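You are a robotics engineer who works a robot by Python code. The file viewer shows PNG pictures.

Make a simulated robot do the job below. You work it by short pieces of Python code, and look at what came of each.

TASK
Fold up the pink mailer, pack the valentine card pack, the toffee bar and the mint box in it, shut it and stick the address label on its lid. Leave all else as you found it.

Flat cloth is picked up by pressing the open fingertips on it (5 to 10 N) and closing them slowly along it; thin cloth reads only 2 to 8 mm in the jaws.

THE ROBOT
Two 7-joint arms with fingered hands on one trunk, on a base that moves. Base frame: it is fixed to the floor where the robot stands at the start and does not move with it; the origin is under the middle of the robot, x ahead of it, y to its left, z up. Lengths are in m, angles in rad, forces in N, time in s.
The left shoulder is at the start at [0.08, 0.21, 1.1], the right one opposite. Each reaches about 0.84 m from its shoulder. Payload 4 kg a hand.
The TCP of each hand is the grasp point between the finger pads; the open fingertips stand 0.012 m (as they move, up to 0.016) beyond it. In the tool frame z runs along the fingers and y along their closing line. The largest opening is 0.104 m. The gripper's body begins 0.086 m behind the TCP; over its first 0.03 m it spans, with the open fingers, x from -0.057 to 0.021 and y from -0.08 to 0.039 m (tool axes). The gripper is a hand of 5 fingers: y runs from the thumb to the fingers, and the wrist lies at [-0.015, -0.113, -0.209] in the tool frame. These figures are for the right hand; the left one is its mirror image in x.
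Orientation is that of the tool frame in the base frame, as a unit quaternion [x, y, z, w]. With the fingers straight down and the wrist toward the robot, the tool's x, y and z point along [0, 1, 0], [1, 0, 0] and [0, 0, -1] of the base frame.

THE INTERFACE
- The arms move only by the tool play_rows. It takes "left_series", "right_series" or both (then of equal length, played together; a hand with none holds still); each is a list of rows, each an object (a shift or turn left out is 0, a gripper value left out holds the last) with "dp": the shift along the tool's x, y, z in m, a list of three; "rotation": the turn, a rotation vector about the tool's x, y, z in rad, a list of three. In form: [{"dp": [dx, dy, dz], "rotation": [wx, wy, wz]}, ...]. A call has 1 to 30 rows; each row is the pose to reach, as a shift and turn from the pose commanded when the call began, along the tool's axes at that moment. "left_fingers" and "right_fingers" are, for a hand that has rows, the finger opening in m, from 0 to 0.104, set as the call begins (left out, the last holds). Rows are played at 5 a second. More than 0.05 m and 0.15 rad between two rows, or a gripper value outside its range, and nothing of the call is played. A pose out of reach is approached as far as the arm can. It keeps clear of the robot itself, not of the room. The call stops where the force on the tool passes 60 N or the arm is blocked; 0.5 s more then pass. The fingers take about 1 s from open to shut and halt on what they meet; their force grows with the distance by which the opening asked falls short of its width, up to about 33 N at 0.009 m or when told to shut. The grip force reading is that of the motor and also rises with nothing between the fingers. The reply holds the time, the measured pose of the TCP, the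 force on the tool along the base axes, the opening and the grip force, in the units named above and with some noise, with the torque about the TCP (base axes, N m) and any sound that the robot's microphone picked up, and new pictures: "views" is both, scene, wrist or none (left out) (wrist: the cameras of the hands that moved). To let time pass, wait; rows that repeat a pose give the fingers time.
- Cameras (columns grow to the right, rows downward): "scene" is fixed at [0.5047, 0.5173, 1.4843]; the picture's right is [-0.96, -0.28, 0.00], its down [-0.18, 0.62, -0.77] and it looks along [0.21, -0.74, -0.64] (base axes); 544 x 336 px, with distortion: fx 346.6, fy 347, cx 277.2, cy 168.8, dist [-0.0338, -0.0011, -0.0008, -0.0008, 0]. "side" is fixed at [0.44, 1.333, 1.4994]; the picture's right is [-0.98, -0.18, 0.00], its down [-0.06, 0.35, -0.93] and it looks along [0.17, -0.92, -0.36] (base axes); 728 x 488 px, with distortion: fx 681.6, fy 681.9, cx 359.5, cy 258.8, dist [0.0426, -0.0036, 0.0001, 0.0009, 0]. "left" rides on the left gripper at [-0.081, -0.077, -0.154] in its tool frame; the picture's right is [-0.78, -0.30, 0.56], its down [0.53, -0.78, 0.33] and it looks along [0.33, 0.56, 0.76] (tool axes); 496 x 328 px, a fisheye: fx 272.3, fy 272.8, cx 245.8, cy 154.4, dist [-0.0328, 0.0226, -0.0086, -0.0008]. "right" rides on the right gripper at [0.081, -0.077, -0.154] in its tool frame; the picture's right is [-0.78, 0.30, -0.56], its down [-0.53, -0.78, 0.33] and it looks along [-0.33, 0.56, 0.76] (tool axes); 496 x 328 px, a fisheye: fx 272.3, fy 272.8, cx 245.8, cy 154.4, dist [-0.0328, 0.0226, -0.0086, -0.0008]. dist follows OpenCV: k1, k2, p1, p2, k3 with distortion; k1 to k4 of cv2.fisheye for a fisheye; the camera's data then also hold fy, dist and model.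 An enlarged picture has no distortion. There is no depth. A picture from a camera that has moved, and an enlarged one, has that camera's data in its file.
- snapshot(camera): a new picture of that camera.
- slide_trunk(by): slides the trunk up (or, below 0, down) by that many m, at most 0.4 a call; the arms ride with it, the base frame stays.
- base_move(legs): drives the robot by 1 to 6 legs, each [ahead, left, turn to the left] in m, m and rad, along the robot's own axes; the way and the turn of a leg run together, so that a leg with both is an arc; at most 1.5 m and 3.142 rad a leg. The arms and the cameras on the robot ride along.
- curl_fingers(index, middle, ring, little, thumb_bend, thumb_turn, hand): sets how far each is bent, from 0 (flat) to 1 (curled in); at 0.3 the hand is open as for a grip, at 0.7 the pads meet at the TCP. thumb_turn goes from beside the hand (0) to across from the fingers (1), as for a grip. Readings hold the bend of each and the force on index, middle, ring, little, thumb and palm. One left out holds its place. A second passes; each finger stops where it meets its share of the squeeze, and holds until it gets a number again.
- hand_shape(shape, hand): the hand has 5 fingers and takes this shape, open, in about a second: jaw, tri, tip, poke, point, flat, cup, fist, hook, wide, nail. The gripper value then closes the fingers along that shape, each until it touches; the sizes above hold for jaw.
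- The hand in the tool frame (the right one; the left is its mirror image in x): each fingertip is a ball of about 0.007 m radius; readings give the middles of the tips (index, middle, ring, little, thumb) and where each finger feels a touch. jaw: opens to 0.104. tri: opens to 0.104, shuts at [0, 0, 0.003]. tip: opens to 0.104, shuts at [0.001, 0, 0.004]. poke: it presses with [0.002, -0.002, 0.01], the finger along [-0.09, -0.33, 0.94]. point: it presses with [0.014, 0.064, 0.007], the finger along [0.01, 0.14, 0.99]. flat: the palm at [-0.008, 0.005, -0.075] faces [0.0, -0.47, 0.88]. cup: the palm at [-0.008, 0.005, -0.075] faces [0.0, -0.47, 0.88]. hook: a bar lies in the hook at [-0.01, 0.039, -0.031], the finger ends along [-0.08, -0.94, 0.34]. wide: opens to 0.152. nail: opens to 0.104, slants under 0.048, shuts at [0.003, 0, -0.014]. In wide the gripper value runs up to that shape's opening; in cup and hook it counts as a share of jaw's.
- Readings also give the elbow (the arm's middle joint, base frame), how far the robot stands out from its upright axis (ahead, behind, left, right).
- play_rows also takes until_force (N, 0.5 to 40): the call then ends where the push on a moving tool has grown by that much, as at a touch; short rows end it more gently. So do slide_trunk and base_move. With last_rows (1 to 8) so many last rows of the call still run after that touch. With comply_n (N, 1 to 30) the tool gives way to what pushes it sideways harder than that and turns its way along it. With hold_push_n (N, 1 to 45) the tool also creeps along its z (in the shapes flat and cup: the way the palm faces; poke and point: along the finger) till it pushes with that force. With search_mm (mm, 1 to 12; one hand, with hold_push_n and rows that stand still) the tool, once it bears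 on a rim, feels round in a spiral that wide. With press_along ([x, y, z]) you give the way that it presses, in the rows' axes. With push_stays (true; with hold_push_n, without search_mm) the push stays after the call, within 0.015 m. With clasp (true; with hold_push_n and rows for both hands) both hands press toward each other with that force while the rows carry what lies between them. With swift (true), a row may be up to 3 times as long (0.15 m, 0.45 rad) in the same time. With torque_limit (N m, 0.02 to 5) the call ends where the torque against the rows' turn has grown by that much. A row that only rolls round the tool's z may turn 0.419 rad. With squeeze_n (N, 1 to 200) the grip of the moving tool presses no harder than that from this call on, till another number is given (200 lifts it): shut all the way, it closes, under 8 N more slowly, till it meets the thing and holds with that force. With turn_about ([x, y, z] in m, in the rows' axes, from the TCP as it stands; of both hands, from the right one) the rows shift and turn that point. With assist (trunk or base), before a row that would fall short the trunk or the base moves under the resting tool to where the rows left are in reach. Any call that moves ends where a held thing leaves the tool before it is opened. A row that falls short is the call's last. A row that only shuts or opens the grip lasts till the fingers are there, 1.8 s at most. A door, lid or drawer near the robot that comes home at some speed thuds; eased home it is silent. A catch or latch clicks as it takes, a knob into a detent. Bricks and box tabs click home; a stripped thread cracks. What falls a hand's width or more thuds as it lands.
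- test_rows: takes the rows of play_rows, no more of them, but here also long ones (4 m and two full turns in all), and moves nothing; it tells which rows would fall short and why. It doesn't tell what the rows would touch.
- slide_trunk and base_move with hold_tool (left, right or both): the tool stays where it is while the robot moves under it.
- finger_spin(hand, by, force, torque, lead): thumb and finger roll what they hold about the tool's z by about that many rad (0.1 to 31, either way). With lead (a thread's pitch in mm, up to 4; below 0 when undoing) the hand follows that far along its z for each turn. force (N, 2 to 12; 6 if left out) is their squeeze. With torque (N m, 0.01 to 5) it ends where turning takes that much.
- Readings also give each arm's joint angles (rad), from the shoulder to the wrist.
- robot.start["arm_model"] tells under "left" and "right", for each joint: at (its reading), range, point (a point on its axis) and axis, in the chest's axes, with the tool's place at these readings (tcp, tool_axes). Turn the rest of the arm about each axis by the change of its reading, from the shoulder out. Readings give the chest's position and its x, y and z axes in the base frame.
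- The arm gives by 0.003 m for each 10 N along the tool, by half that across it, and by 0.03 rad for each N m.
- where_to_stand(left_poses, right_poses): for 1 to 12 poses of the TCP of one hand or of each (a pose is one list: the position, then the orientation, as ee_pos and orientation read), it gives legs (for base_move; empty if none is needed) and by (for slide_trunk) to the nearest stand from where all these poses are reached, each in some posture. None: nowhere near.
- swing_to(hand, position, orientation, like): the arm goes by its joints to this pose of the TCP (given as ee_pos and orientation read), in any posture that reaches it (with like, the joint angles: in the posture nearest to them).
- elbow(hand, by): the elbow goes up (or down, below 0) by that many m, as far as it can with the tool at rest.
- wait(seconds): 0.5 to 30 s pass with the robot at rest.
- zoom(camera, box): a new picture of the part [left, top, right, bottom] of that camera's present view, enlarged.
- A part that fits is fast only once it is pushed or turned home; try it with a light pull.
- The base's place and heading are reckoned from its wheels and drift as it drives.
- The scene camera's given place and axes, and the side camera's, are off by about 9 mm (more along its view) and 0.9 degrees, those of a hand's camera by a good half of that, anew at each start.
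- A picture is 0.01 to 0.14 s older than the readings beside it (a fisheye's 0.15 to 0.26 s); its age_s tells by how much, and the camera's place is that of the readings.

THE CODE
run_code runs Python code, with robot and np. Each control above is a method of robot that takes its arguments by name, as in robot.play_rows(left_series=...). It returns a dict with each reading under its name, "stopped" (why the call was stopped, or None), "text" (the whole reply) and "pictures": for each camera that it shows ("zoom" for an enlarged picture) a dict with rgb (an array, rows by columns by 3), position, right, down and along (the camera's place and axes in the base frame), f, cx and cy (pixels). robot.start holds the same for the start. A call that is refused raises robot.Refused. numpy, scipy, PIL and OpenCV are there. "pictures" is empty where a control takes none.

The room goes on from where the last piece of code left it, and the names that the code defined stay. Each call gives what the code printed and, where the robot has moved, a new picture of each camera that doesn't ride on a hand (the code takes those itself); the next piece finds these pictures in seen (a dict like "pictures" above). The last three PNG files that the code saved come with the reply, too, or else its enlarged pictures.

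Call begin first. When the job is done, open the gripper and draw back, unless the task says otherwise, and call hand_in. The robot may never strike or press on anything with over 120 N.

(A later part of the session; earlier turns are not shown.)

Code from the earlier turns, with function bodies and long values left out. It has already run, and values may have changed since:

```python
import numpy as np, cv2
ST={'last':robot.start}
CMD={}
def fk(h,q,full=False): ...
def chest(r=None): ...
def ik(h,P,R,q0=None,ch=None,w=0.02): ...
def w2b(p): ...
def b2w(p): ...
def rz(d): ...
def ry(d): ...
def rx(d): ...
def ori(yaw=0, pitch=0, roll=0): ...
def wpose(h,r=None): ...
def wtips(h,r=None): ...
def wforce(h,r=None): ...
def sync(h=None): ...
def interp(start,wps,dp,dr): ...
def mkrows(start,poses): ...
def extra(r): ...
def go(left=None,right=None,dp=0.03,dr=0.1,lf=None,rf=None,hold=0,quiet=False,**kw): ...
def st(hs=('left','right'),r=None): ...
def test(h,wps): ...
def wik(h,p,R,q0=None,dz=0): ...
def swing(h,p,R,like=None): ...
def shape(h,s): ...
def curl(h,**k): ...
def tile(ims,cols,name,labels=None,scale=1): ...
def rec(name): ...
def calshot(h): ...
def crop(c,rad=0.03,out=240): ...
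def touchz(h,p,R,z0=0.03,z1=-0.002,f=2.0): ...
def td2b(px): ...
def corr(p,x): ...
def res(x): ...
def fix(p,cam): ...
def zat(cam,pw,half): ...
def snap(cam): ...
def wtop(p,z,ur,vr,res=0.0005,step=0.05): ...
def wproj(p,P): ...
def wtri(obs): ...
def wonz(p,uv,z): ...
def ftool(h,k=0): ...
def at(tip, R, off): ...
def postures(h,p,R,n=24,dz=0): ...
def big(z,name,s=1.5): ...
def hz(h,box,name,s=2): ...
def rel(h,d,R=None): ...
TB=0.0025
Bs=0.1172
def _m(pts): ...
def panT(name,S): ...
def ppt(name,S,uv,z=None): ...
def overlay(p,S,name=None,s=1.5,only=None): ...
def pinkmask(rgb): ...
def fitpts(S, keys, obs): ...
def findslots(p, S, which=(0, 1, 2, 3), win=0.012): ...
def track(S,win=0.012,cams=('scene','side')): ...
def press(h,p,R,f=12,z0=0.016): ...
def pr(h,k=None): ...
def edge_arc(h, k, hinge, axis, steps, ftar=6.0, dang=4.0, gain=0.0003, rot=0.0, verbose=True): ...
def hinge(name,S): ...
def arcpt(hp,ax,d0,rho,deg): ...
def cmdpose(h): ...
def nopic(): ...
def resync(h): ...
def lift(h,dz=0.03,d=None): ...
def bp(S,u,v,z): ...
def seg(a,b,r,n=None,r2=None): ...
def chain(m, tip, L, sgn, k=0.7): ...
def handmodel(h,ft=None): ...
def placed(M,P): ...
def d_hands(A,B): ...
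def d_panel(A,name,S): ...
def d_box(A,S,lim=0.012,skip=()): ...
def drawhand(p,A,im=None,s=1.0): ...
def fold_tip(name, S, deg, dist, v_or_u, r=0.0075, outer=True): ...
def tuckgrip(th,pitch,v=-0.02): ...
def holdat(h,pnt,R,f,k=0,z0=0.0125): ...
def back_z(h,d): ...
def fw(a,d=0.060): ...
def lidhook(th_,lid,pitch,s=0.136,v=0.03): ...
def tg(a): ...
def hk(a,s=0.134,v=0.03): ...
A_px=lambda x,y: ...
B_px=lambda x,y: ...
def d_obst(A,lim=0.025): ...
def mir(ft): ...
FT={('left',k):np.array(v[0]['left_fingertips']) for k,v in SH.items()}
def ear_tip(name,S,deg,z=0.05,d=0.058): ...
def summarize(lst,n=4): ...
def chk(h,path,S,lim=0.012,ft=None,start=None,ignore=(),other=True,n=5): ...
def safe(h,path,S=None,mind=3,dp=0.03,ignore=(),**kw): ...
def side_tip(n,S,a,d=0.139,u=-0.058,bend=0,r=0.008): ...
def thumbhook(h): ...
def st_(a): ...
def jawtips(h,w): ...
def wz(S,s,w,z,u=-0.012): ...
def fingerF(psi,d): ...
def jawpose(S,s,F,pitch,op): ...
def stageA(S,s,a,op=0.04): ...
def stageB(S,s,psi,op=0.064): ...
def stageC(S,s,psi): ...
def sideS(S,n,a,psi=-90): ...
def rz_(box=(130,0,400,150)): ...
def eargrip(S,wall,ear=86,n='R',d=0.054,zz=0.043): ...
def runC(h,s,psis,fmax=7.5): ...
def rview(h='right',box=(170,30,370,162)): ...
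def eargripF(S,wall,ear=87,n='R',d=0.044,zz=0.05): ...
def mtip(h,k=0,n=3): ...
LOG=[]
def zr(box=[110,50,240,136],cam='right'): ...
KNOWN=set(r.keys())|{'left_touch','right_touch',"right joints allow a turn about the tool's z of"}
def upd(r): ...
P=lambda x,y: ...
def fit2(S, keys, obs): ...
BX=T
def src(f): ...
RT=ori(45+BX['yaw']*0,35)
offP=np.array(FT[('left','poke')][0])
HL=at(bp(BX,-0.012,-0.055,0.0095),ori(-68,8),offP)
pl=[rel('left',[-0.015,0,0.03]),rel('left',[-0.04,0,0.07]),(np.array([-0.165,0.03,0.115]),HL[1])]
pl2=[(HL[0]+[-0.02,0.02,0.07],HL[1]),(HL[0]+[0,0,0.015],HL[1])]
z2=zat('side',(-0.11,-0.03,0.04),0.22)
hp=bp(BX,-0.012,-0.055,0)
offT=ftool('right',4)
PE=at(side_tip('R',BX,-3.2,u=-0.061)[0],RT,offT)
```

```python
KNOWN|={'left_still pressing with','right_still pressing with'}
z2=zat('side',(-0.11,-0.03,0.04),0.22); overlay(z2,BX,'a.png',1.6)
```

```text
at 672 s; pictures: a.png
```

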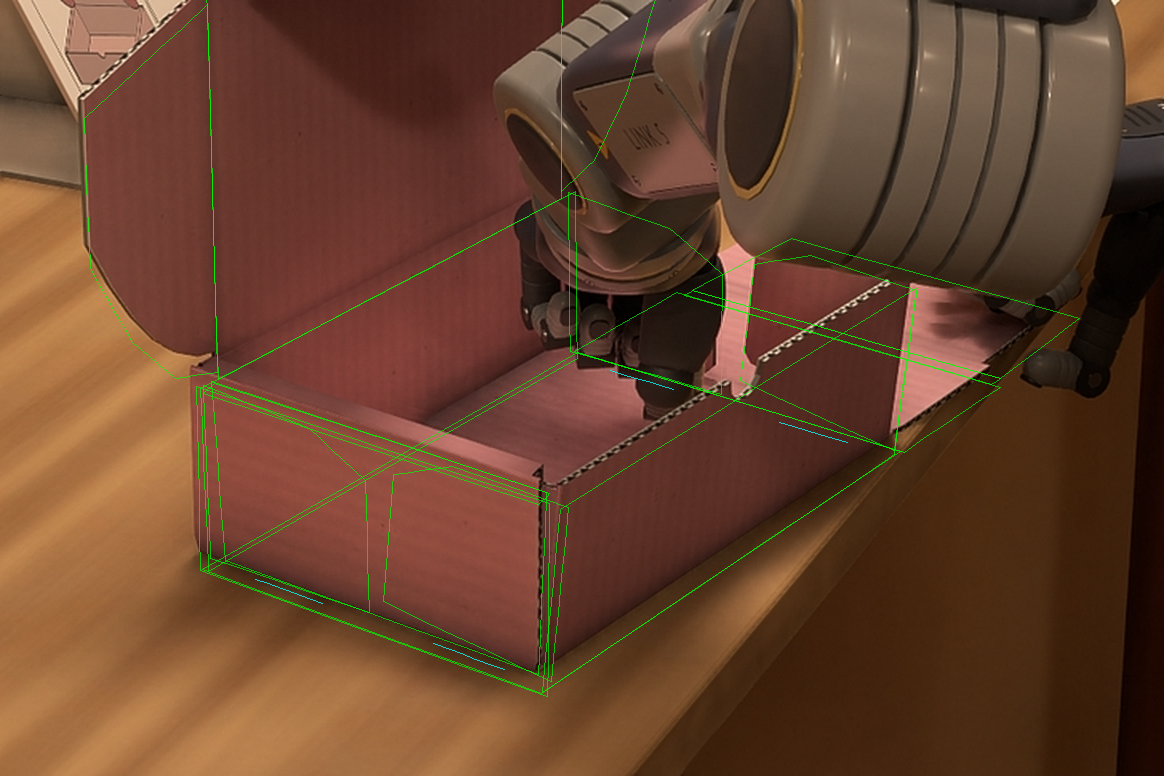

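```python
obs=[(z2,P(199,550),'outL',(.078,Bs),0),(z2,P(539,670),'outL',(-.078,Bs),0),(z2,P(191,368),'outL',(.078,.1905),0),(z2,P(540,483),'outL',(-.078,.1905),0),
(z2,P(563,487),'front',(-.149,.115),0),(z2,P(988,365),'outR',(-.078,-.1905),TB),(z2,P(892,430),'outR',(-.078,-Bs),TB),(z2,P(80,99),'dustL',(.270,.170),TB)]
T,e=fit2(BX,['u','v','yaw','outL','front'],obs); print(T,e)
overlay(z2,T,'a.png',1.6)
print(LOG[-4][:1500])
```

```text
{'u': -0.1023, 'v': -0.0205, 'yaw': -11.3815, 'tuck': 80, 'back': 89, 'front': 83.7187, 'lid': 1, 'earFL': 90, 'earBL': 90, 'earFR': 87, 'earBR': 90, 'outL': 90.3515, 'topL': 75, 'inL': 104} [-1.6 -0.3  0.   0.8 -0.5 -0.2  0.1 -0.5  0.  -0.1 -0.   0.3  0.4 -0.1  1.6  0.1]
t: 665.1
left_ee_pos: [0.6242, -0.094, 0.815]
left_orientation: [0.996, 0.062, 0.004, 0.067]
left_wrist_force: [0.2, -0.4, -0.3]
left_moment: [-0.01, 0.01, 0.02]
left_width: 0.0
left_grasp_force: 0.2
left_shape: poke
left_bend: [0.74, 0.93, 0.95, 0.96, 1.0, 0.86]
left_finger forces: [0.0, 0.0, 0.1, 0.0, 0.1, 0.0]
left_fingertips: [[-0.004, -0.0121, -0.0008], [0.0087, -0.0041, -0.0462], [0.0251, -0.0073, -0.0546], [0.0386, -0.0093, -0.0619], [-0.0162, 0.0075, -0.039]]
left_joint angles: [1.164, 0.278, -2.121, 1.312, 0.75, -0.471, -0.67]
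left_elbow: [0.506, 0.3091, 1.1066]
right_ee_pos: [0.4647, -0.209, 0.9316]
right_orientation: [0.475, 0.827, 0.261, 0.151]
right_wrist_force: [0.4, -0.1, -0.1]
right_moment: [0.03, 0.0, -0.03]
right_width: 0.0248
right_grasp_force: 0.1
right_shape: fingers
right_bend: [0.95, 0.93, 0.95, 0.96, 0.4, 1.0]
right_finger forces: [0.1, 0.1, 0.1, 0.0, 0.0, 0.0]
right_fingertips: [[0.0048, -0.0122, -0.0498], [-0.0095, -0.0038, -0.0475], [-0.0248, -0.0073, -0.0549], [-0.037, -0.0078, -0.0626], [0.0004, -0.0304, -0.0143]]
right_joint angles: [0.155, -0.695, 0.623, 1.606, 1.689, -1.511, -2.096]
right_elbow: [0.1692, -0.0849, 1.1691]
left joints allow a turn about the tool's z of: [3.142, -0.175]
trunk travel left (down, up): [-0.765, 0.075]
robot x, y, heading: [0.3288, 0.0458, -0.267]
stands out: [0.381, 0.27, 0.377, 0.427]
chest position: [0.3299, 0.0422, 1.3899]
chest axes: [[0.9653, -0.2613, -0.0007], [0.2613, 0.9653, 0.0005], [0.0005, -0.0006, 1.0]]
at 672 s; pictures: a.png
```

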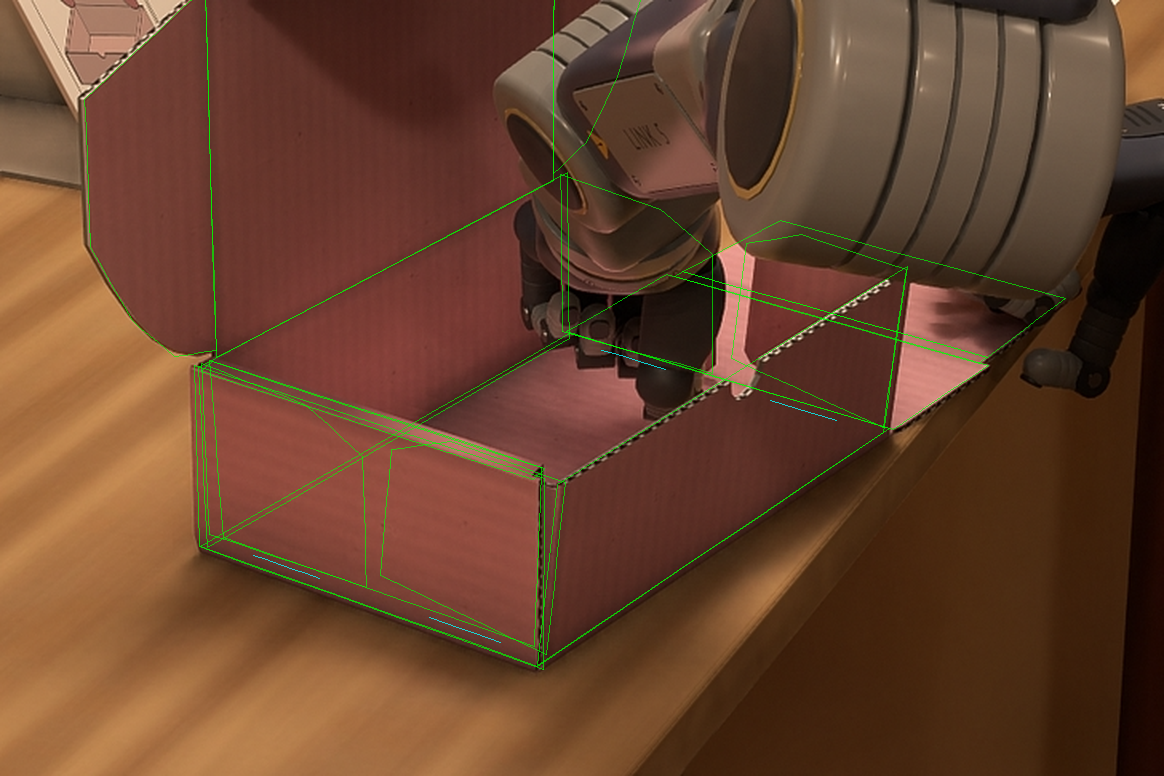

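```python
BX=T
lift('left',0.012); print(ftool('left',0)); 
go(left=CMD['left'],hold=3); print(ftool('left',0),ST['last']['left_bend'])
A=placed(handmodel('left'),CMD['left']); print(d_box(A,BX,0.04))
```

```text
[-0.0032 -0.0039  0.0015]
[-0.0028  0.      0.0028] [0.71, 0.93, 0.95, 0.96, 1.0, 1.0]
[(1, 'index', 'base'), (4, 'index', 'table'), (18, 'thumb', 'front'), (29, 'middle', 'base'), (30, 'thumb', 'base'), (31, 'middle', 'table'), (32, 'thumb', 'table'), (35, 'index', 'earFR'), (35, 'middle', 'earBR'), (35, 'ring', 'base'), (36, 'little', 'base'), (36, 'palm', 'lid'), (38, 'index', 'earBR'), (38, 'little', 'table'), (38, 'palm', 'back'), (38, 'palm', 'front'), (38, 'ring', 'table'), (40, 'middle', 'earFR')]
at 673 s; pictures: scene, side
```

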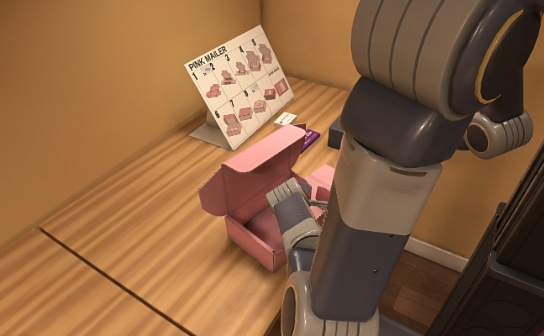

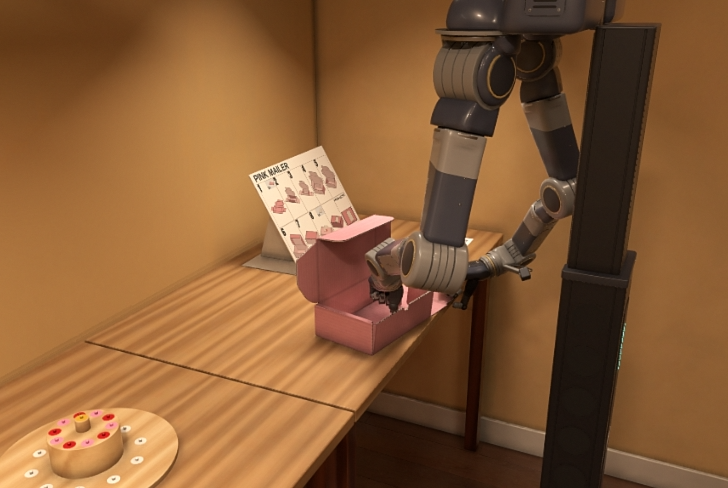

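```python
go(left=rel('left',[0,0,0.012]),hold=2,squeeze_n=200); 
for i in range(3):
    r=upd(robot.wait(seconds=0.7)); print(ftool('left',0),r['left_bend'],r['left_width'], ftool('right',0),ftool('right',4))
A=placed(handmodel('left'),CMD['left']); print(d_box(A,BX,0.03))
```

```text
[-0.0028  0.      0.0028] [0.71, 0.93, 0.95, 0.96, 1.0, 1.0] 0.0 [ 0.0048 -0.0122 -0.0498] [ 0.0004 -0.0304 -0.0143]
[-0.0028  0.      0.0028] [0.71, 0.93, 0.95, 0.96, 1.0, 1.0] 0.0 [ 0.0048 -0.0122 -0.0498] [ 0.0004 -0.0304 -0.0143]
[-0.0028  0.      0.0028] [0.71, 0.93, 0.95, 0.96, 1.0, 1.0] 0.0 [ 0.0048 -0.0122 -0.0498] [ 0.0004 -0.0304 -0.0143]
[(13, 'index', 'base'), (16, 'index', 'table'), (20, 'thumb', 'front')]
at 676 s; pictures: scene, side
```

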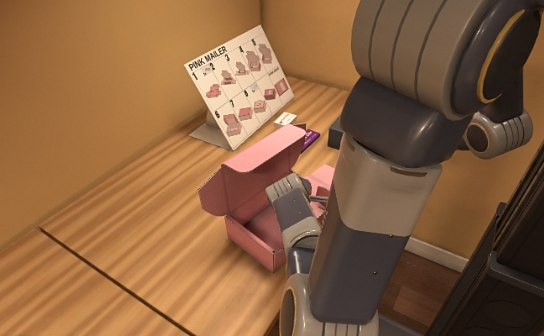

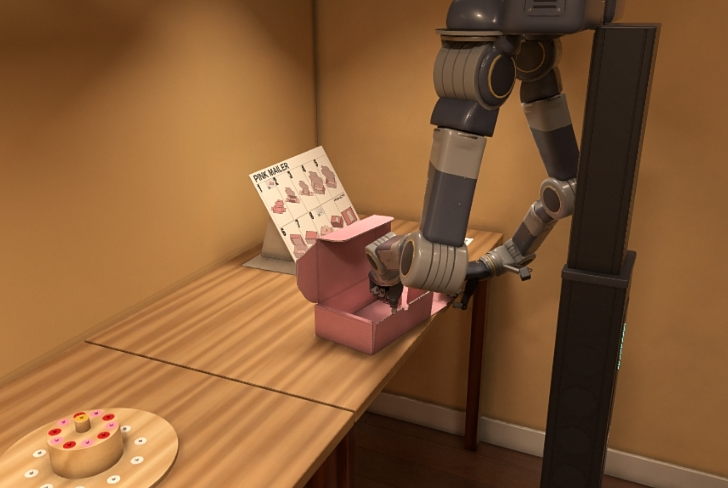

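```python
FT[('left','poke')]=np.array(ST['last']['left_fingertips'])
du=rz(BX['yaw']).apply([-1,0,0]); P0=CMD['left']
r=go(left=rel('left',du*0.033),dp=0.004,until_force=3); st('left')
go(left=P0,dp=0.01)
z2=zat('side',(-0.11,-0.03,0.04),0.22); overlay(z2,BX,'a.png',1.6)
```

```text
left t 678.6 p [-0.1597 -0.059   0.0253] err [-0.3 -0.  -0.6] rerr [0.001 0.005 0.001] F [0.2 0.7 0.1] w 0.0 ff [0.1, 0.0, 0.0, 0.0, 0.5, 0.1] q [1.314, 0.36, -2.381, 1.436, 0.586, -0.429, -0.426]
    left_touch [None, None, None, None, [-0.0103, -0.0461, -0.0507]]
at 680 s; pictures: scene, side, a.png
```

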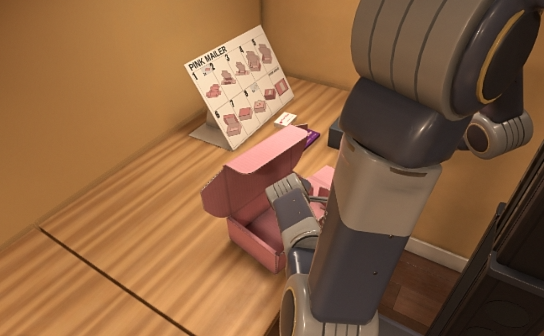

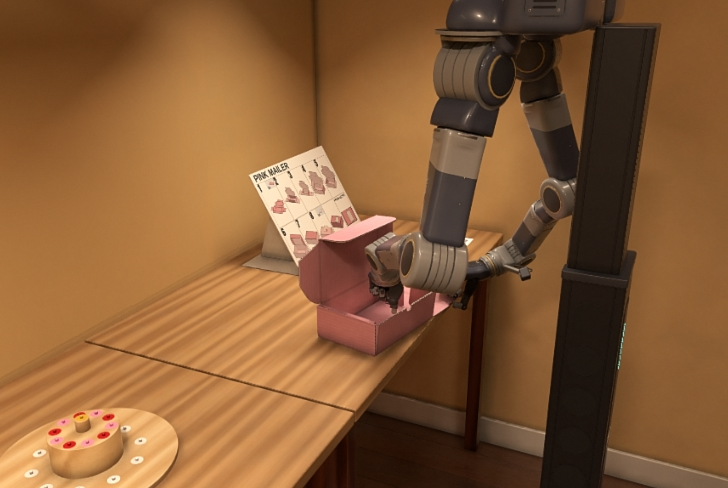

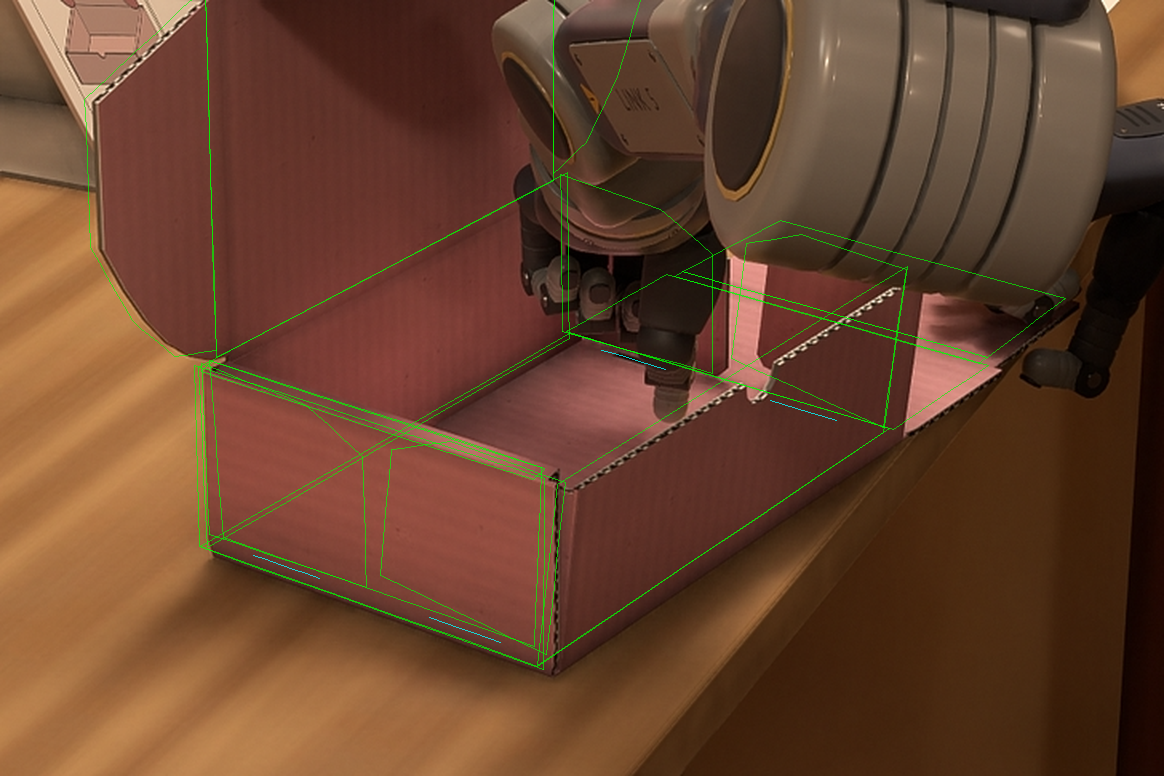

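```python
r=go(left=rel('left',du*0.041),dp=0.004,until_force=3)
go(left=rel('left',-du*0.035),dp=0.01)
S1=dict(BX,u=BX['u']+du[0]*0.014,v=BX['v']+du[1]*0.014)
holdat('left',bp(S1,-0.008,-0.05,0),HL[1],14)
z2=zat('side',(-0.11,-0.03,0.04),0.22); overlay(z2,S1,'a.png',1.6)
```

```text
l [-0.1336 -0.0662  0.0097] F [ 0.3  0.5 13.9] [13.0, 0.0, 0.1, 0.0, 0.0, 0.0] [-0.0053, 0.0014, 0.01]
at 686 s; pictures: scene, side, a.png
```

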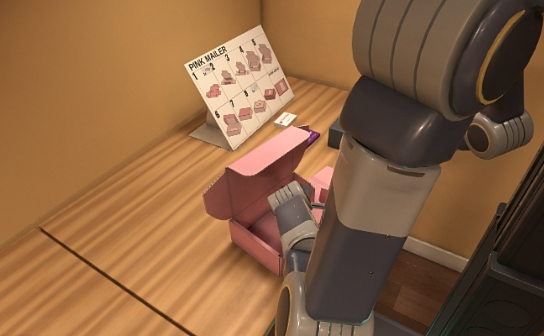

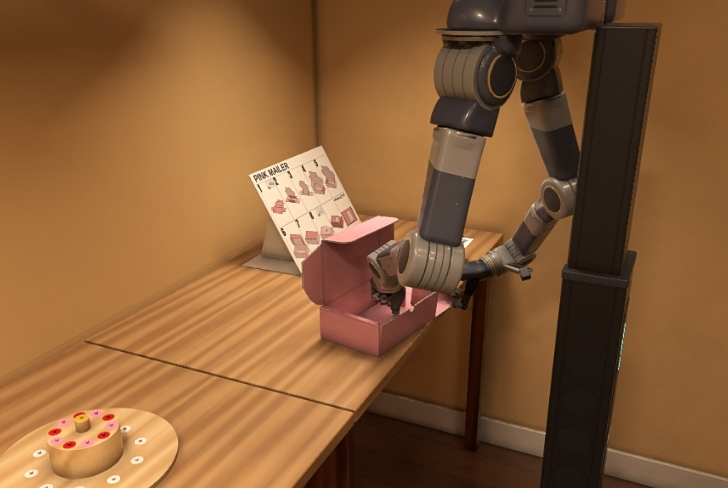

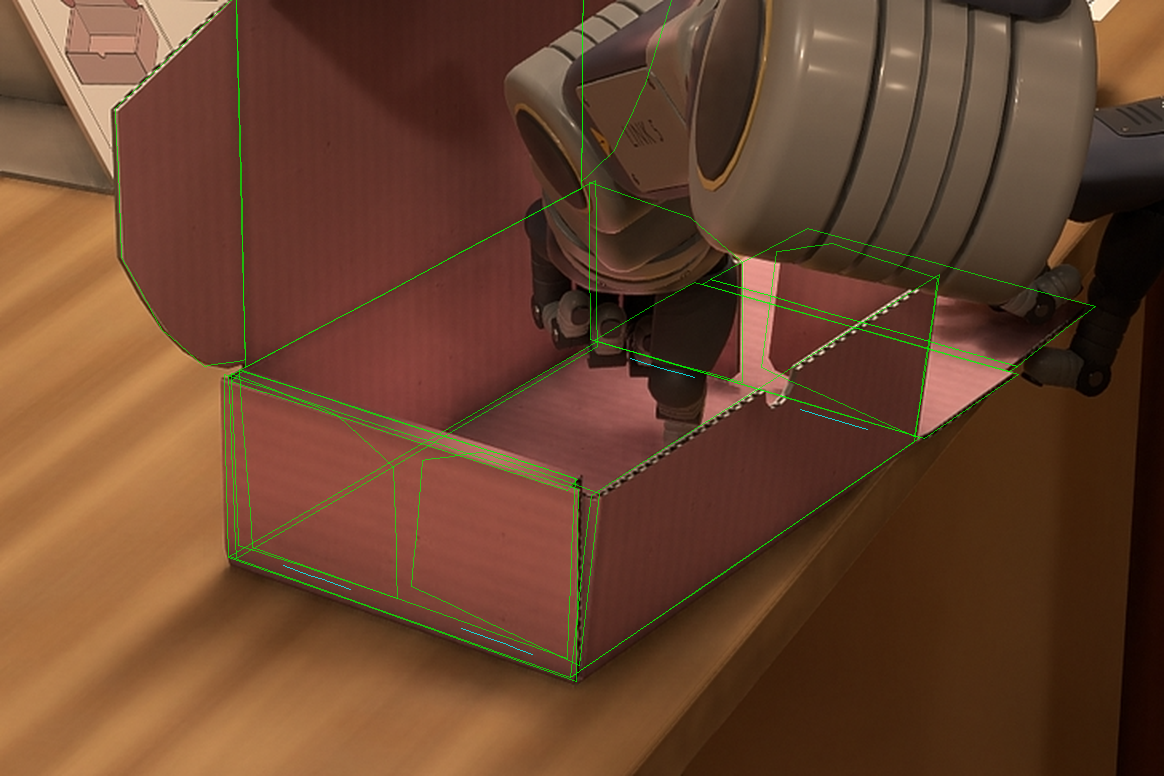

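```python
BX=S1
PE=at(side_tip('R',BX,-3.2,u=-0.061)[0],RT,offT); print(side_tip('R',BX,-3.2,u=-0.061)[0])
r=go(right=PE,dp=0.004,until_force=3); pr('right',4)
for aa in ([0,4,8],[14,20,26],[32,38,44,50]):
    path=[at(side_tip('R',BX,a,u=np.interp(a,[0,20],[-0.061,-0.056]))[0],RT,offT) for a in aa]
    r=go(right=path,dp=0.008); pr('right',4); pr('left',0)
    if r['stopped'] or np.linalg.norm(wforce('right'))>6: break
z2=zat('side',(-0.11,-0.1,0.06),0.22); overlay(z2,dict(BX,outR=50),'a.png',1.6,only=['outR','topR','inR','base'])
big(snap('right'),'b.png',1.6)
```

```text
[-0.2262 -0.2561 -0.0157]
r [-0.226  -0.2561 -0.0158] F [0.1 0.1 0.1] [0.0, 0.0, 0.1, 0.0, 0.0, 0.0] None
r [-0.2245 -0.2578  0.0116] F [-0.1 -0.7  0.2] [0.1, 0.1, 0.0, 0.1, 0.3, 0.0] [0.0007, -0.0248, -0.0195]
l [-0.1374 -0.0599  0.0095] F [ 1.  -1.4 12.5] [12.8, 0.0, 0.1, 0.1, 0.0, 0.0] [-0.0063, -0.0077, 0.0057]
r [-0.2196 -0.2474  0.0545] F [ 0.4  0.2 -1.7] [0.0, 0.0, 0.1, 0.0, 0.9, 0.0] [0.0031, -0.0248, -0.0169]
l [-0.1375 -0.0607  0.01  ] F [ 0.7 -0.7 13.7] [14.0, 0.0, 0.0, 0.0, 0.1, 0.0] [-0.0068, -0.008, 0.0056]
r [-0.2121 -0.2162  0.1016] F [ 0.1 -0.3 -0.4] [0.1, 0.0, 0.0, 0.0, 0.9, 0.0] [0.0041, -0.0244, -0.0142]
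l [-0.1367 -0.0611  0.0084] F [ 0.8 -0.8 13.4] [13.8, 0.0, 0.0, 0.1, 0.0, 0.0] [-0.0064, -0.0072, 0.006]
at 693 s; pictures: scene, side, a.png, b.png
```

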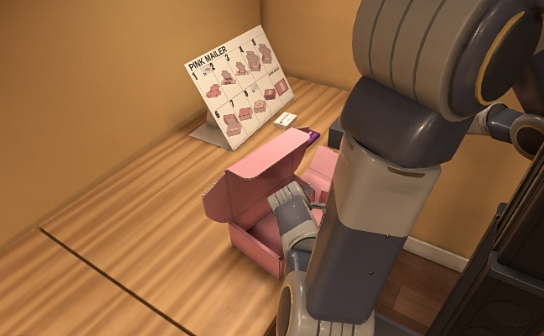

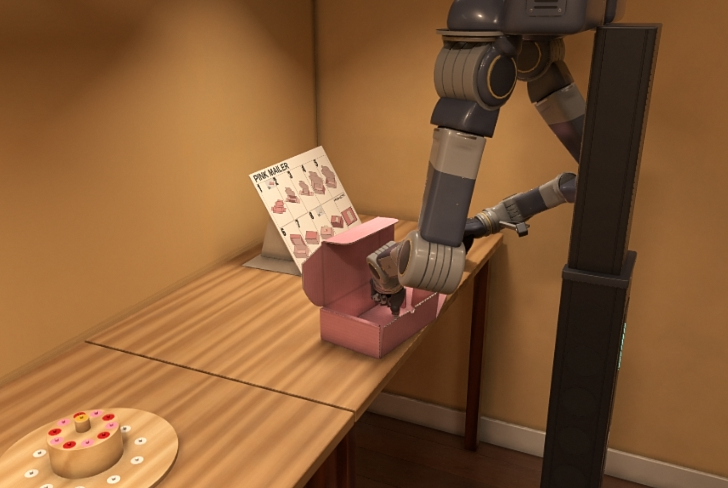

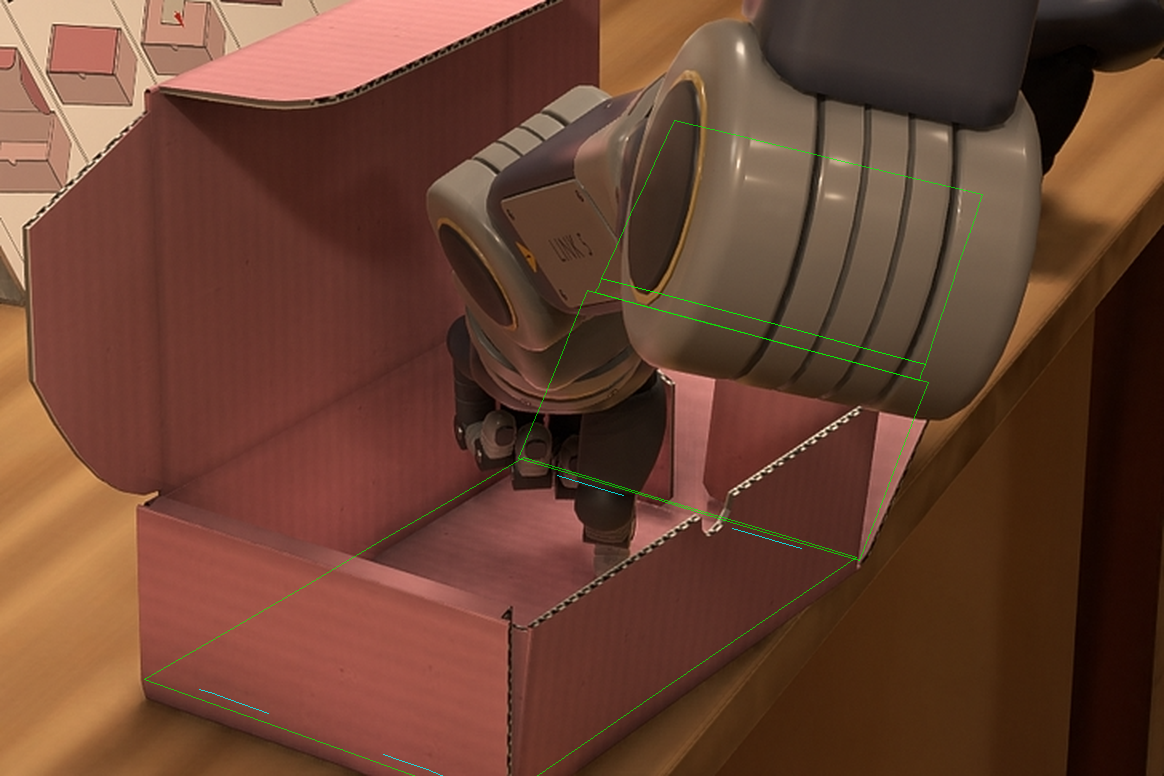

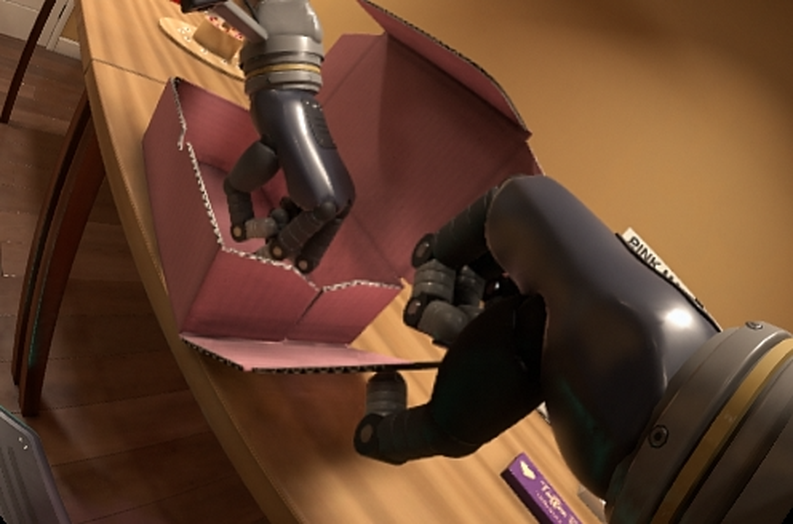

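```python
BX=dict(BX,u=BX['u']-0.002,v=BX['v']+0.006)
for aa in ([56,62],[68,74],[78,82]):
    path=[at(side_tip('R',BX,a,u=-0.056,d=0.136)[0],RT,offT) for a in aa]
    r=go(right=path,dp=0.006); pr('right',4); pr('left',0)
    if r['stopped'] or np.linalg.norm(wforce('right'))>4: break
big(snap('right'),'b.png',1.8); big(snap('left'),'c.png',1.8)
```

```text
r [-0.2106 -0.1853  0.1163] F [ 0.6 -0.6 -0.5] [0.0, 0.2, 0.0, 0.0, 1.0, 0.0] [0.0066, -0.0263, -0.0071]
l [-0.1376 -0.0604  0.009 ] F [ 0.6 -0.2 16.1] [15.3, 0.1, 0.0, 0.0, 0.0, 0.1] [-0.0072, -0.0075, 0.0065]
r [-0.2059 -0.1599  0.1276] F [ 0.6 -0.8  0. ] [0.0, 0.1, 0.0, 0.0, 0.8, 0.0] [0.0055, -0.0261, -0.0077]
l [-0.1364 -0.061   0.0082] F [ 0.1 -1.3 15. ] [15.0, 0.0, 0.0, 0.0, 0.1, 0.0] [-0.0068, -0.0074, 0.0058]
r [-0.2017 -0.1424  0.1335] F [-0.1 -1.4 -0.5] [0.1, 0.1, 0.0, 0.0, 0.8, 0.1] [0.0058, -0.0266, -0.0065]
l [-0.1361 -0.061   0.0086] F [ 1.5 -2.1 15. ] [14.4, 0.1, 0.1, 0.1, 0.0, 0.0] [-0.0068, -0.0079, 0.0059]
at 698 s; pictures: scene, side, b.png, c.png
```

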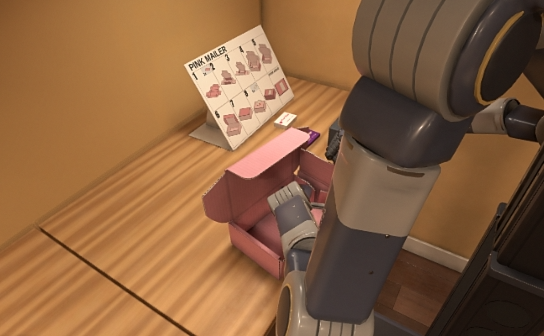

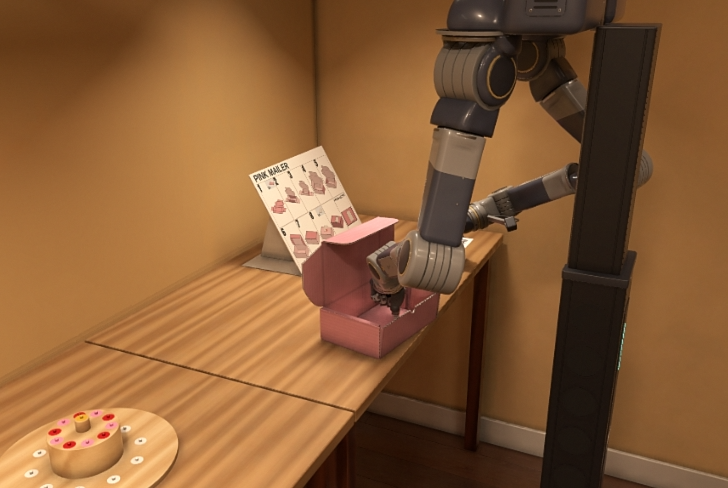

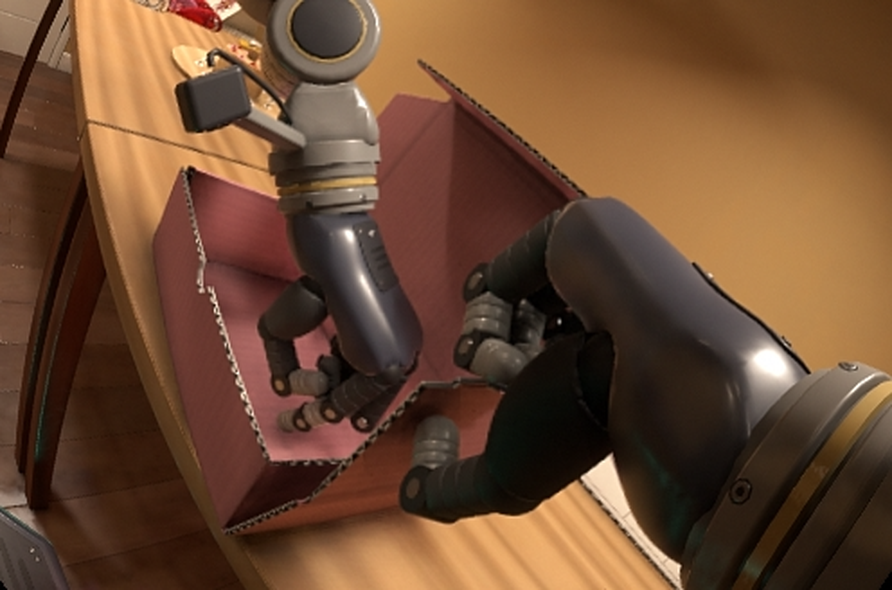

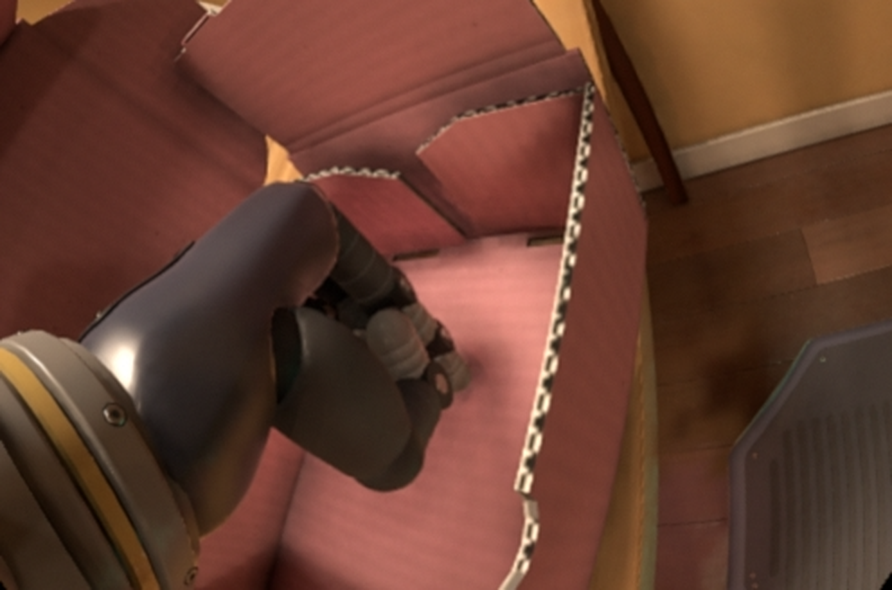

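```python
path=[at(side_tip('R',BX,a,u=-0.056,d=0.136)[0],RT,offT) for a in (76,70,64)]
r=go(right=path,dp=0.006); pr('right',4)
r=go(right=rel('right',du*0.03+[0,-0.003,0]),dp=0.006); pr('right',4)
r=go(right=rel('right',du*0.04+[0,-0.01,0.02]),dp=0.015); pr('right',4)
c=snap('right'); big(c,'b.png',1.8); d=snap('left'); big(d,'c.png',1.8)
z2=zat('scene',(-0.11,-0.1,0.06),0.22); overlay(z2,dict(BX,outR=45,topR=10,inR=10),'a.png',1.8)
```

```text
r [-0.2105 -0.181   0.1189] F [ 0.3 -0.5 -0.4] [0.1, 0.0, 0.1, 0.0, 0.3, 0.0] [0.0059, -0.0248, -0.0073]
r [-0.2393 -0.179   0.119 ] F [-0.2 -0.1  0.5] [0.0, 0.0, 0.1, 0.0, 0.0, 0.0] None
r [-0.2776 -0.1804  0.1404] F [-0.5 -0.6  0.3] [0.0, 0.0, 0.1, 0.0, 0.1, 0.0] None
at 703 s; pictures: scene, side, b.png, c.png, a.png
```

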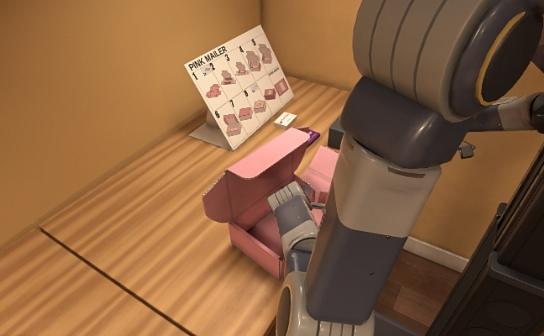

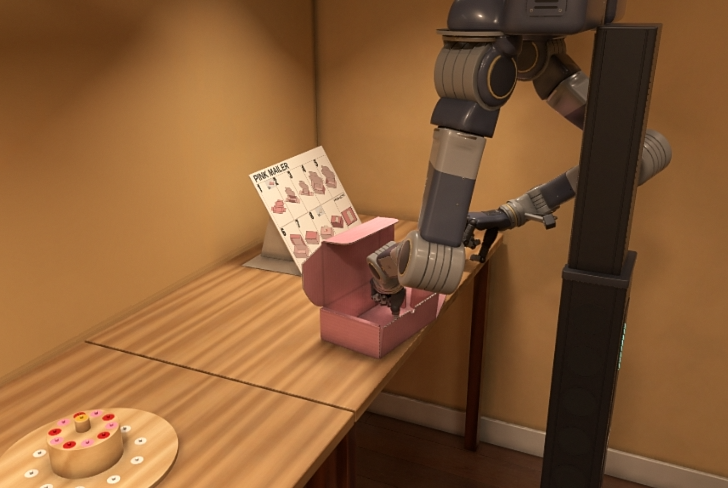

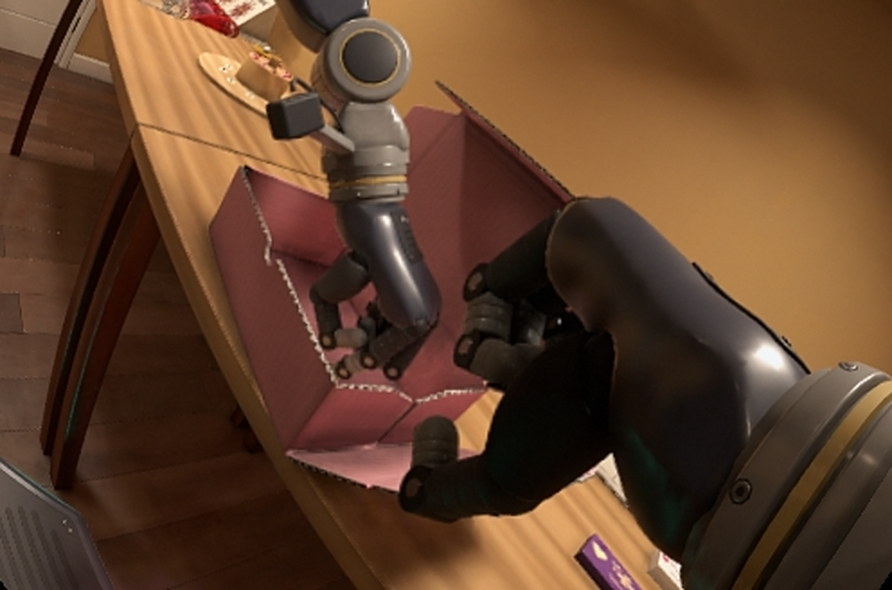

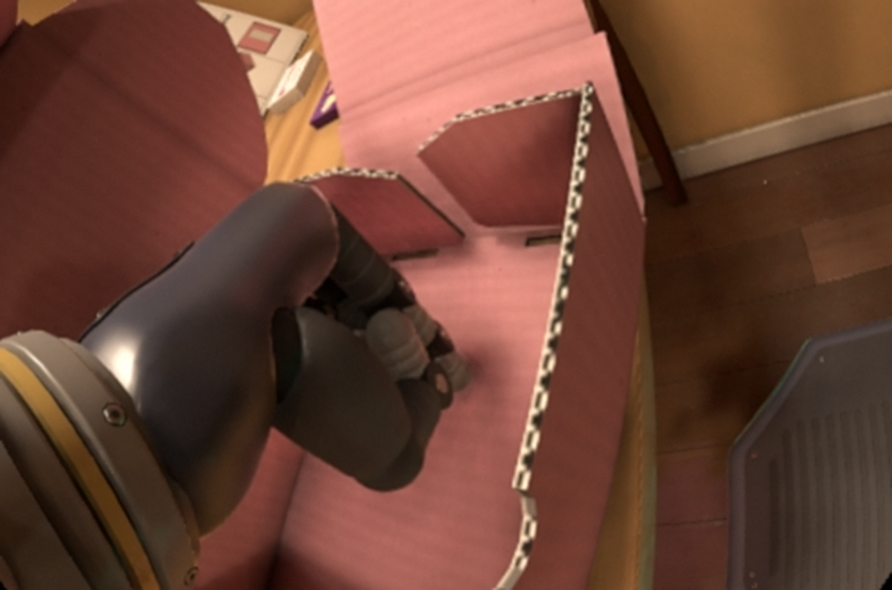

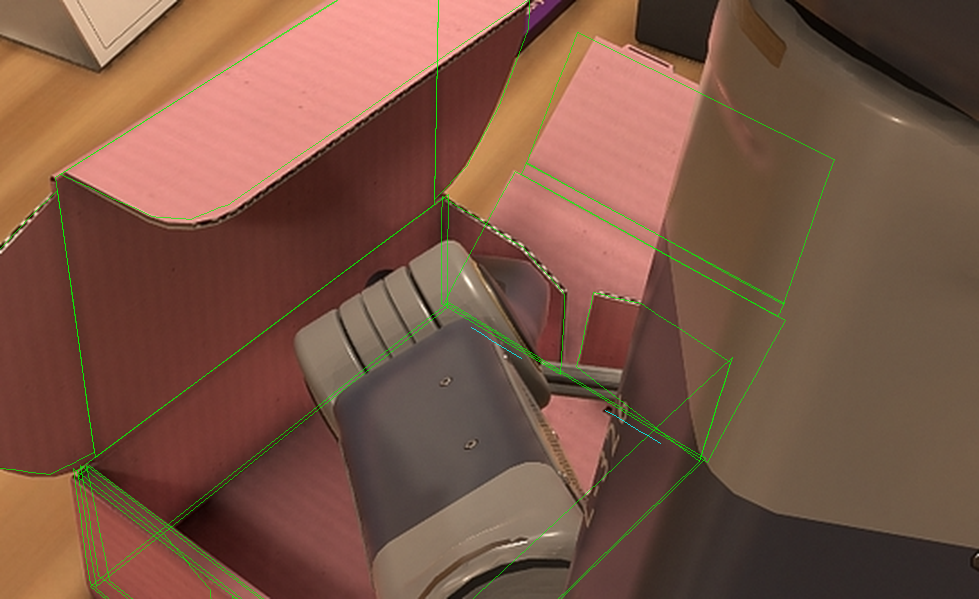

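```python
obs=[(z2,((596+.5)/1.8-.5,(37+.5)/1.8-.5),'inR',(.0705,-.2678),TB),(z2,((522+.5)/1.8-.5,(172+.5)/1.8-.5),'outR',(.078,-.1905),TB)]
T,e=fit2(dict(BX,outR=40,topR=5,inR=5),['outR','inR'],obs); print(T,e)
BX=T
offP=FT[('left','poke')][0]; Ml=handmodel('left',FT[('left','poke')])
def rollpath(S):
    L=[]
    for a in (25,35,45,55,65,75,90): L.append(('A',a,stageA(S,-1,a),0.04,sideS(S,'R',max(a,40))))
    for p in (-90,-70,-50,-30,-15,0): L.append(('B',p,stageB(S,-1,p),0.064,sideS(S,'R',90,p)))
    for p in (0,20,40,60,75,90): P_,op,_=stageC(S,-1,p); L.append(('C',p,P_,op,sideS(S,'R',90,p)))
    return L
for yawH,pit,uu,vv in [(-68,8,-0.008,0.035),(-68,16,-0.008,0.025),(-55,16,-0.003,0.03),(-80,16,-0.012,0.025)]:
    H=at(bp(BX,uu,vv,0.0095),ori(yawH,pit),offP); A=placed(Ml,H)
    dm=min((d_hands(A,placed(handmodel('right',jawtips('right',op)),P_))[0],k,a) for k,a,P_,op,S_ in rollpath(BX))
    db=min(min([x for x in d_box(A,S_,0.05) if x[2] in('inR','topR')]+[(99,)]) for k,a,P_,op,S_ in rollpath(BX))
    print(yawH,pit,uu,vv,d_box(A,BX,0.02,skip=('base',))[1:5],dm,db)
for k,a,P_,op,S_ in rollpath(BX):
    B=placed(handmodel('right',jawtips('right',op)),P_)
    print(k,a,P_[0],round(op,3),d_box(B,S_,0.008)[:3],d_obst(B,0.04),wik('right',*P_,[-0.7,0.3,-0.3,0.9,-0.7,-1.75,2.2])[0].round(2))
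```

```text
{'u': np.float64(-0.11802468922008676), 'v': np.float64(-0.011737228599388952), 'yaw': -11.3815, 'tuck': 80, 'back': 89, 'front': 83.7187, 'lid': 1, 'earFL': 90, 'earBL': 90, 'earFR': 87, 'earBR': 90, 'outL': 90.3515, 'topL': 75, 'inL': 104, 'outR': 40.0422, 'topR': 5, 'inR': 10.5394} [-0.   0.1 -0.8  1. ]
-68 8 -0.008 0.035 [(17, 'thumb', 'inL'), (19, 'palm', 'inL'), (19, 'palm', 'topL'), (19, 'thumb', 'topL')] (41, 'C', 40) (45, 'index', 'inR')
-68 16 -0.008 0.025 [(11, 'palm', 'inL'), (11, 'palm', 'topL'), (15, 'palm', 'outL'), (17, 'palm', 'earFL')] (40, 'C', 40) (43, 'index', 'inR')
-55 16 -0.003 0.03 [(10, 'palm', 'topL'), (11, 'palm', 'inL'), (14, 'palm', 'earFL'), (14, 'palm', 'outL')] (45, 'C', 40) (48, 'index', 'inR')
-80 16 -0.012 0.025 [(10, 'thumb', 'inL'), (11, 'palm', 'inL'), (11, 'palm', 'topL'), (11, 'thumb', 'topL')] (42, 'C', 40) (44, 'index', 'inR')
A 25 [-0.1827 -0.2721  0.0361] 0.04 [(7, 'thumb', 'table')] [(-12, 'wrist', 'disp')] [-1.87 -0.98  0.05  0.89 -2.53 -1.37  3.  ]
A 35 [-0.1806 -0.2619  0.0579] 0.04 [(-5, 'middle', 'inR'), (-5, 'ring', 'inR'), (-2, 'index', 'inR')] [(13, 'wrist', 'disp')] [-1.87 -1.06  0.08  1.02 -2.53 -1.3   3.  ]
A 45 [-0.1779 -0.2483  0.0776] 0.04 [(-8, 'index', 'inR'), (-7, 'middle', 'inR'), (-7, 'ring', 'inR')] [(35, 'wrist', 'disp')] [-1.87 -1.12  0.1   1.16 -2.54 -1.22  3.  ]
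A 55 [-0.1745 -0.2315  0.0946] 0.04 [(-8, 'middle', 'inR'), (-7, 'index', 'inR'), (-7, 'ring', 'inR')] [] [-1.87 -1.15  0.13  1.25 -2.54 -1.16  3.  ]
A 65 [-0.1706 -0.2122  0.1082] 0.04 [(-7, 'middle', 'inR'), (-6, 'ring', 'inR'), (-5, 'index', 'inR')] [] [-1.87 -1.15  0.17  1.31 -2.54 -1.1   3.  ]
A 75 [-0.1663 -0.191   0.1183] 0.04 [(-5, 'middle', 'inR'), (-4, 'ring', 'inR'), (-3, 'index', 'inR')] [] [-1.42 -0.89  0.82  1.31 -0.68  1.13  0.88]
A 90 [-0.1595 -0.1568  0.1258] 0.04 [(-2, 'middle', 'inR'), (0, 'index', 'inR'), (0, 'ring', 'inR')] [] [-1.43 -0.87  0.8   1.42 -0.75  1.    0.97]
B -90 [-0.1614 -0.1665  0.1114] 0.064 [(0, 'index', 'inR'), (0, 'middle', 'inR'), (1, 'ring', 'inR')] [] [-1.44 -0.86  0.8   1.35 -0.73  1.04  0.92]
B -70 [-0.1573 -0.1459  0.1123] 0.064 [(-3, 'index', 'inR'), (-3, 'middle', 'inR'), (-1, 'ring', 'inR')] [] [-1.46 -0.85  0.79  1.42 -0.78  0.93  0.98]
B -50 [-0.1534 -0.1266  0.1065] 0.064 [(-6, 'middle', 'inR'), (-5, 'index', 'inR'), (-3, 'ring', 'inR')] [] [-1.5  -0.83  0.78  1.45 -0.82  0.84  1.04]
B -30 [-0.1502 -0.1107  0.0949] 0.064 [(-6, 'index', 'inR'), (-6, 'middle', 'inR'), (-3, 'ring', 'inR')] [] [-1.55 -0.81  0.77  1.45 -0.86  0.76  1.08]
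B -15 [-0.1488 -0.1036  0.0833] 0.064 [(-6, 'index', 'inR'), (-6, 'middle', 'inR'), (-2, 'ring', 'inR')] [] [-1.59 -0.78  0.76  1.43 -0.89  0.72  1.1 ]
B 0 [-0.148  -0.1     0.0702] 0.064 [(-5, 'index', 'inR'), (-5, 'middle', 'inR'), (-1, 'ring', 'inR')] [] [-1.62 -0.77  0.76  1.41 -0.91  0.68  1.11]
C 0 [-0.1478 -0.0988  0.0702] 0.062 [(-5, 'index', 'inR'), (-5, 'middle', 'inR'), (-2, 'thumb', 'earFR')] [] [-1.61 -0.76  0.77  1.4  -0.9   0.7   1.1 ]
C 20 [-0.1478 -0.099   0.0603] 0.054 [(-3, 'index', 'inR'), (-3, 'middle', 'inR'), (-2, 'thumb', 'earFR')] [] [-1.87 -0.89  0.71  1.52 -1.09  0.38  1.48]
C 40 [-0.1485 -0.1022  0.0514] 0.044 [(-2, 'index', 'inR'), (-2, 'middle', 'inR'), (-2, 'thumb', 'earFR')] [] [-1.87 -0.8   0.81  1.59 -1.94  0.55  2.25]
C 60 [-0.1497 -0.1085  0.0437] 0.03 [(-2, 'thumb', 'earFR'), (-2, 'thumb', 'outR'), (-1, 'index', 'inR')] [] [-0.62 -0.23  0.4   1.6   0.6  -1.21 -1.3 ]
C 75 [-0.1509 -0.1142  0.0397] 0.019 [(-2, 'thumb', 'earFR'), (-2, 'thumb', 'outR'), (-1, 'index', 'inR')] [] [-0.64 -0.23  0.4   1.59  0.57 -1.21 -1.29]
C 90 [-0.1521 -0.1202  0.0373] 0.007 [(-2, 'thumb', 'earFR'), (-2, 'thumb', 'outR'), (-1, 'index', 'inR')] [] [-0.58 -0.26  0.44  1.57  0.71 -1.2  -1.43]
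at 703 s; pictures: none, as the robot has not moved
```

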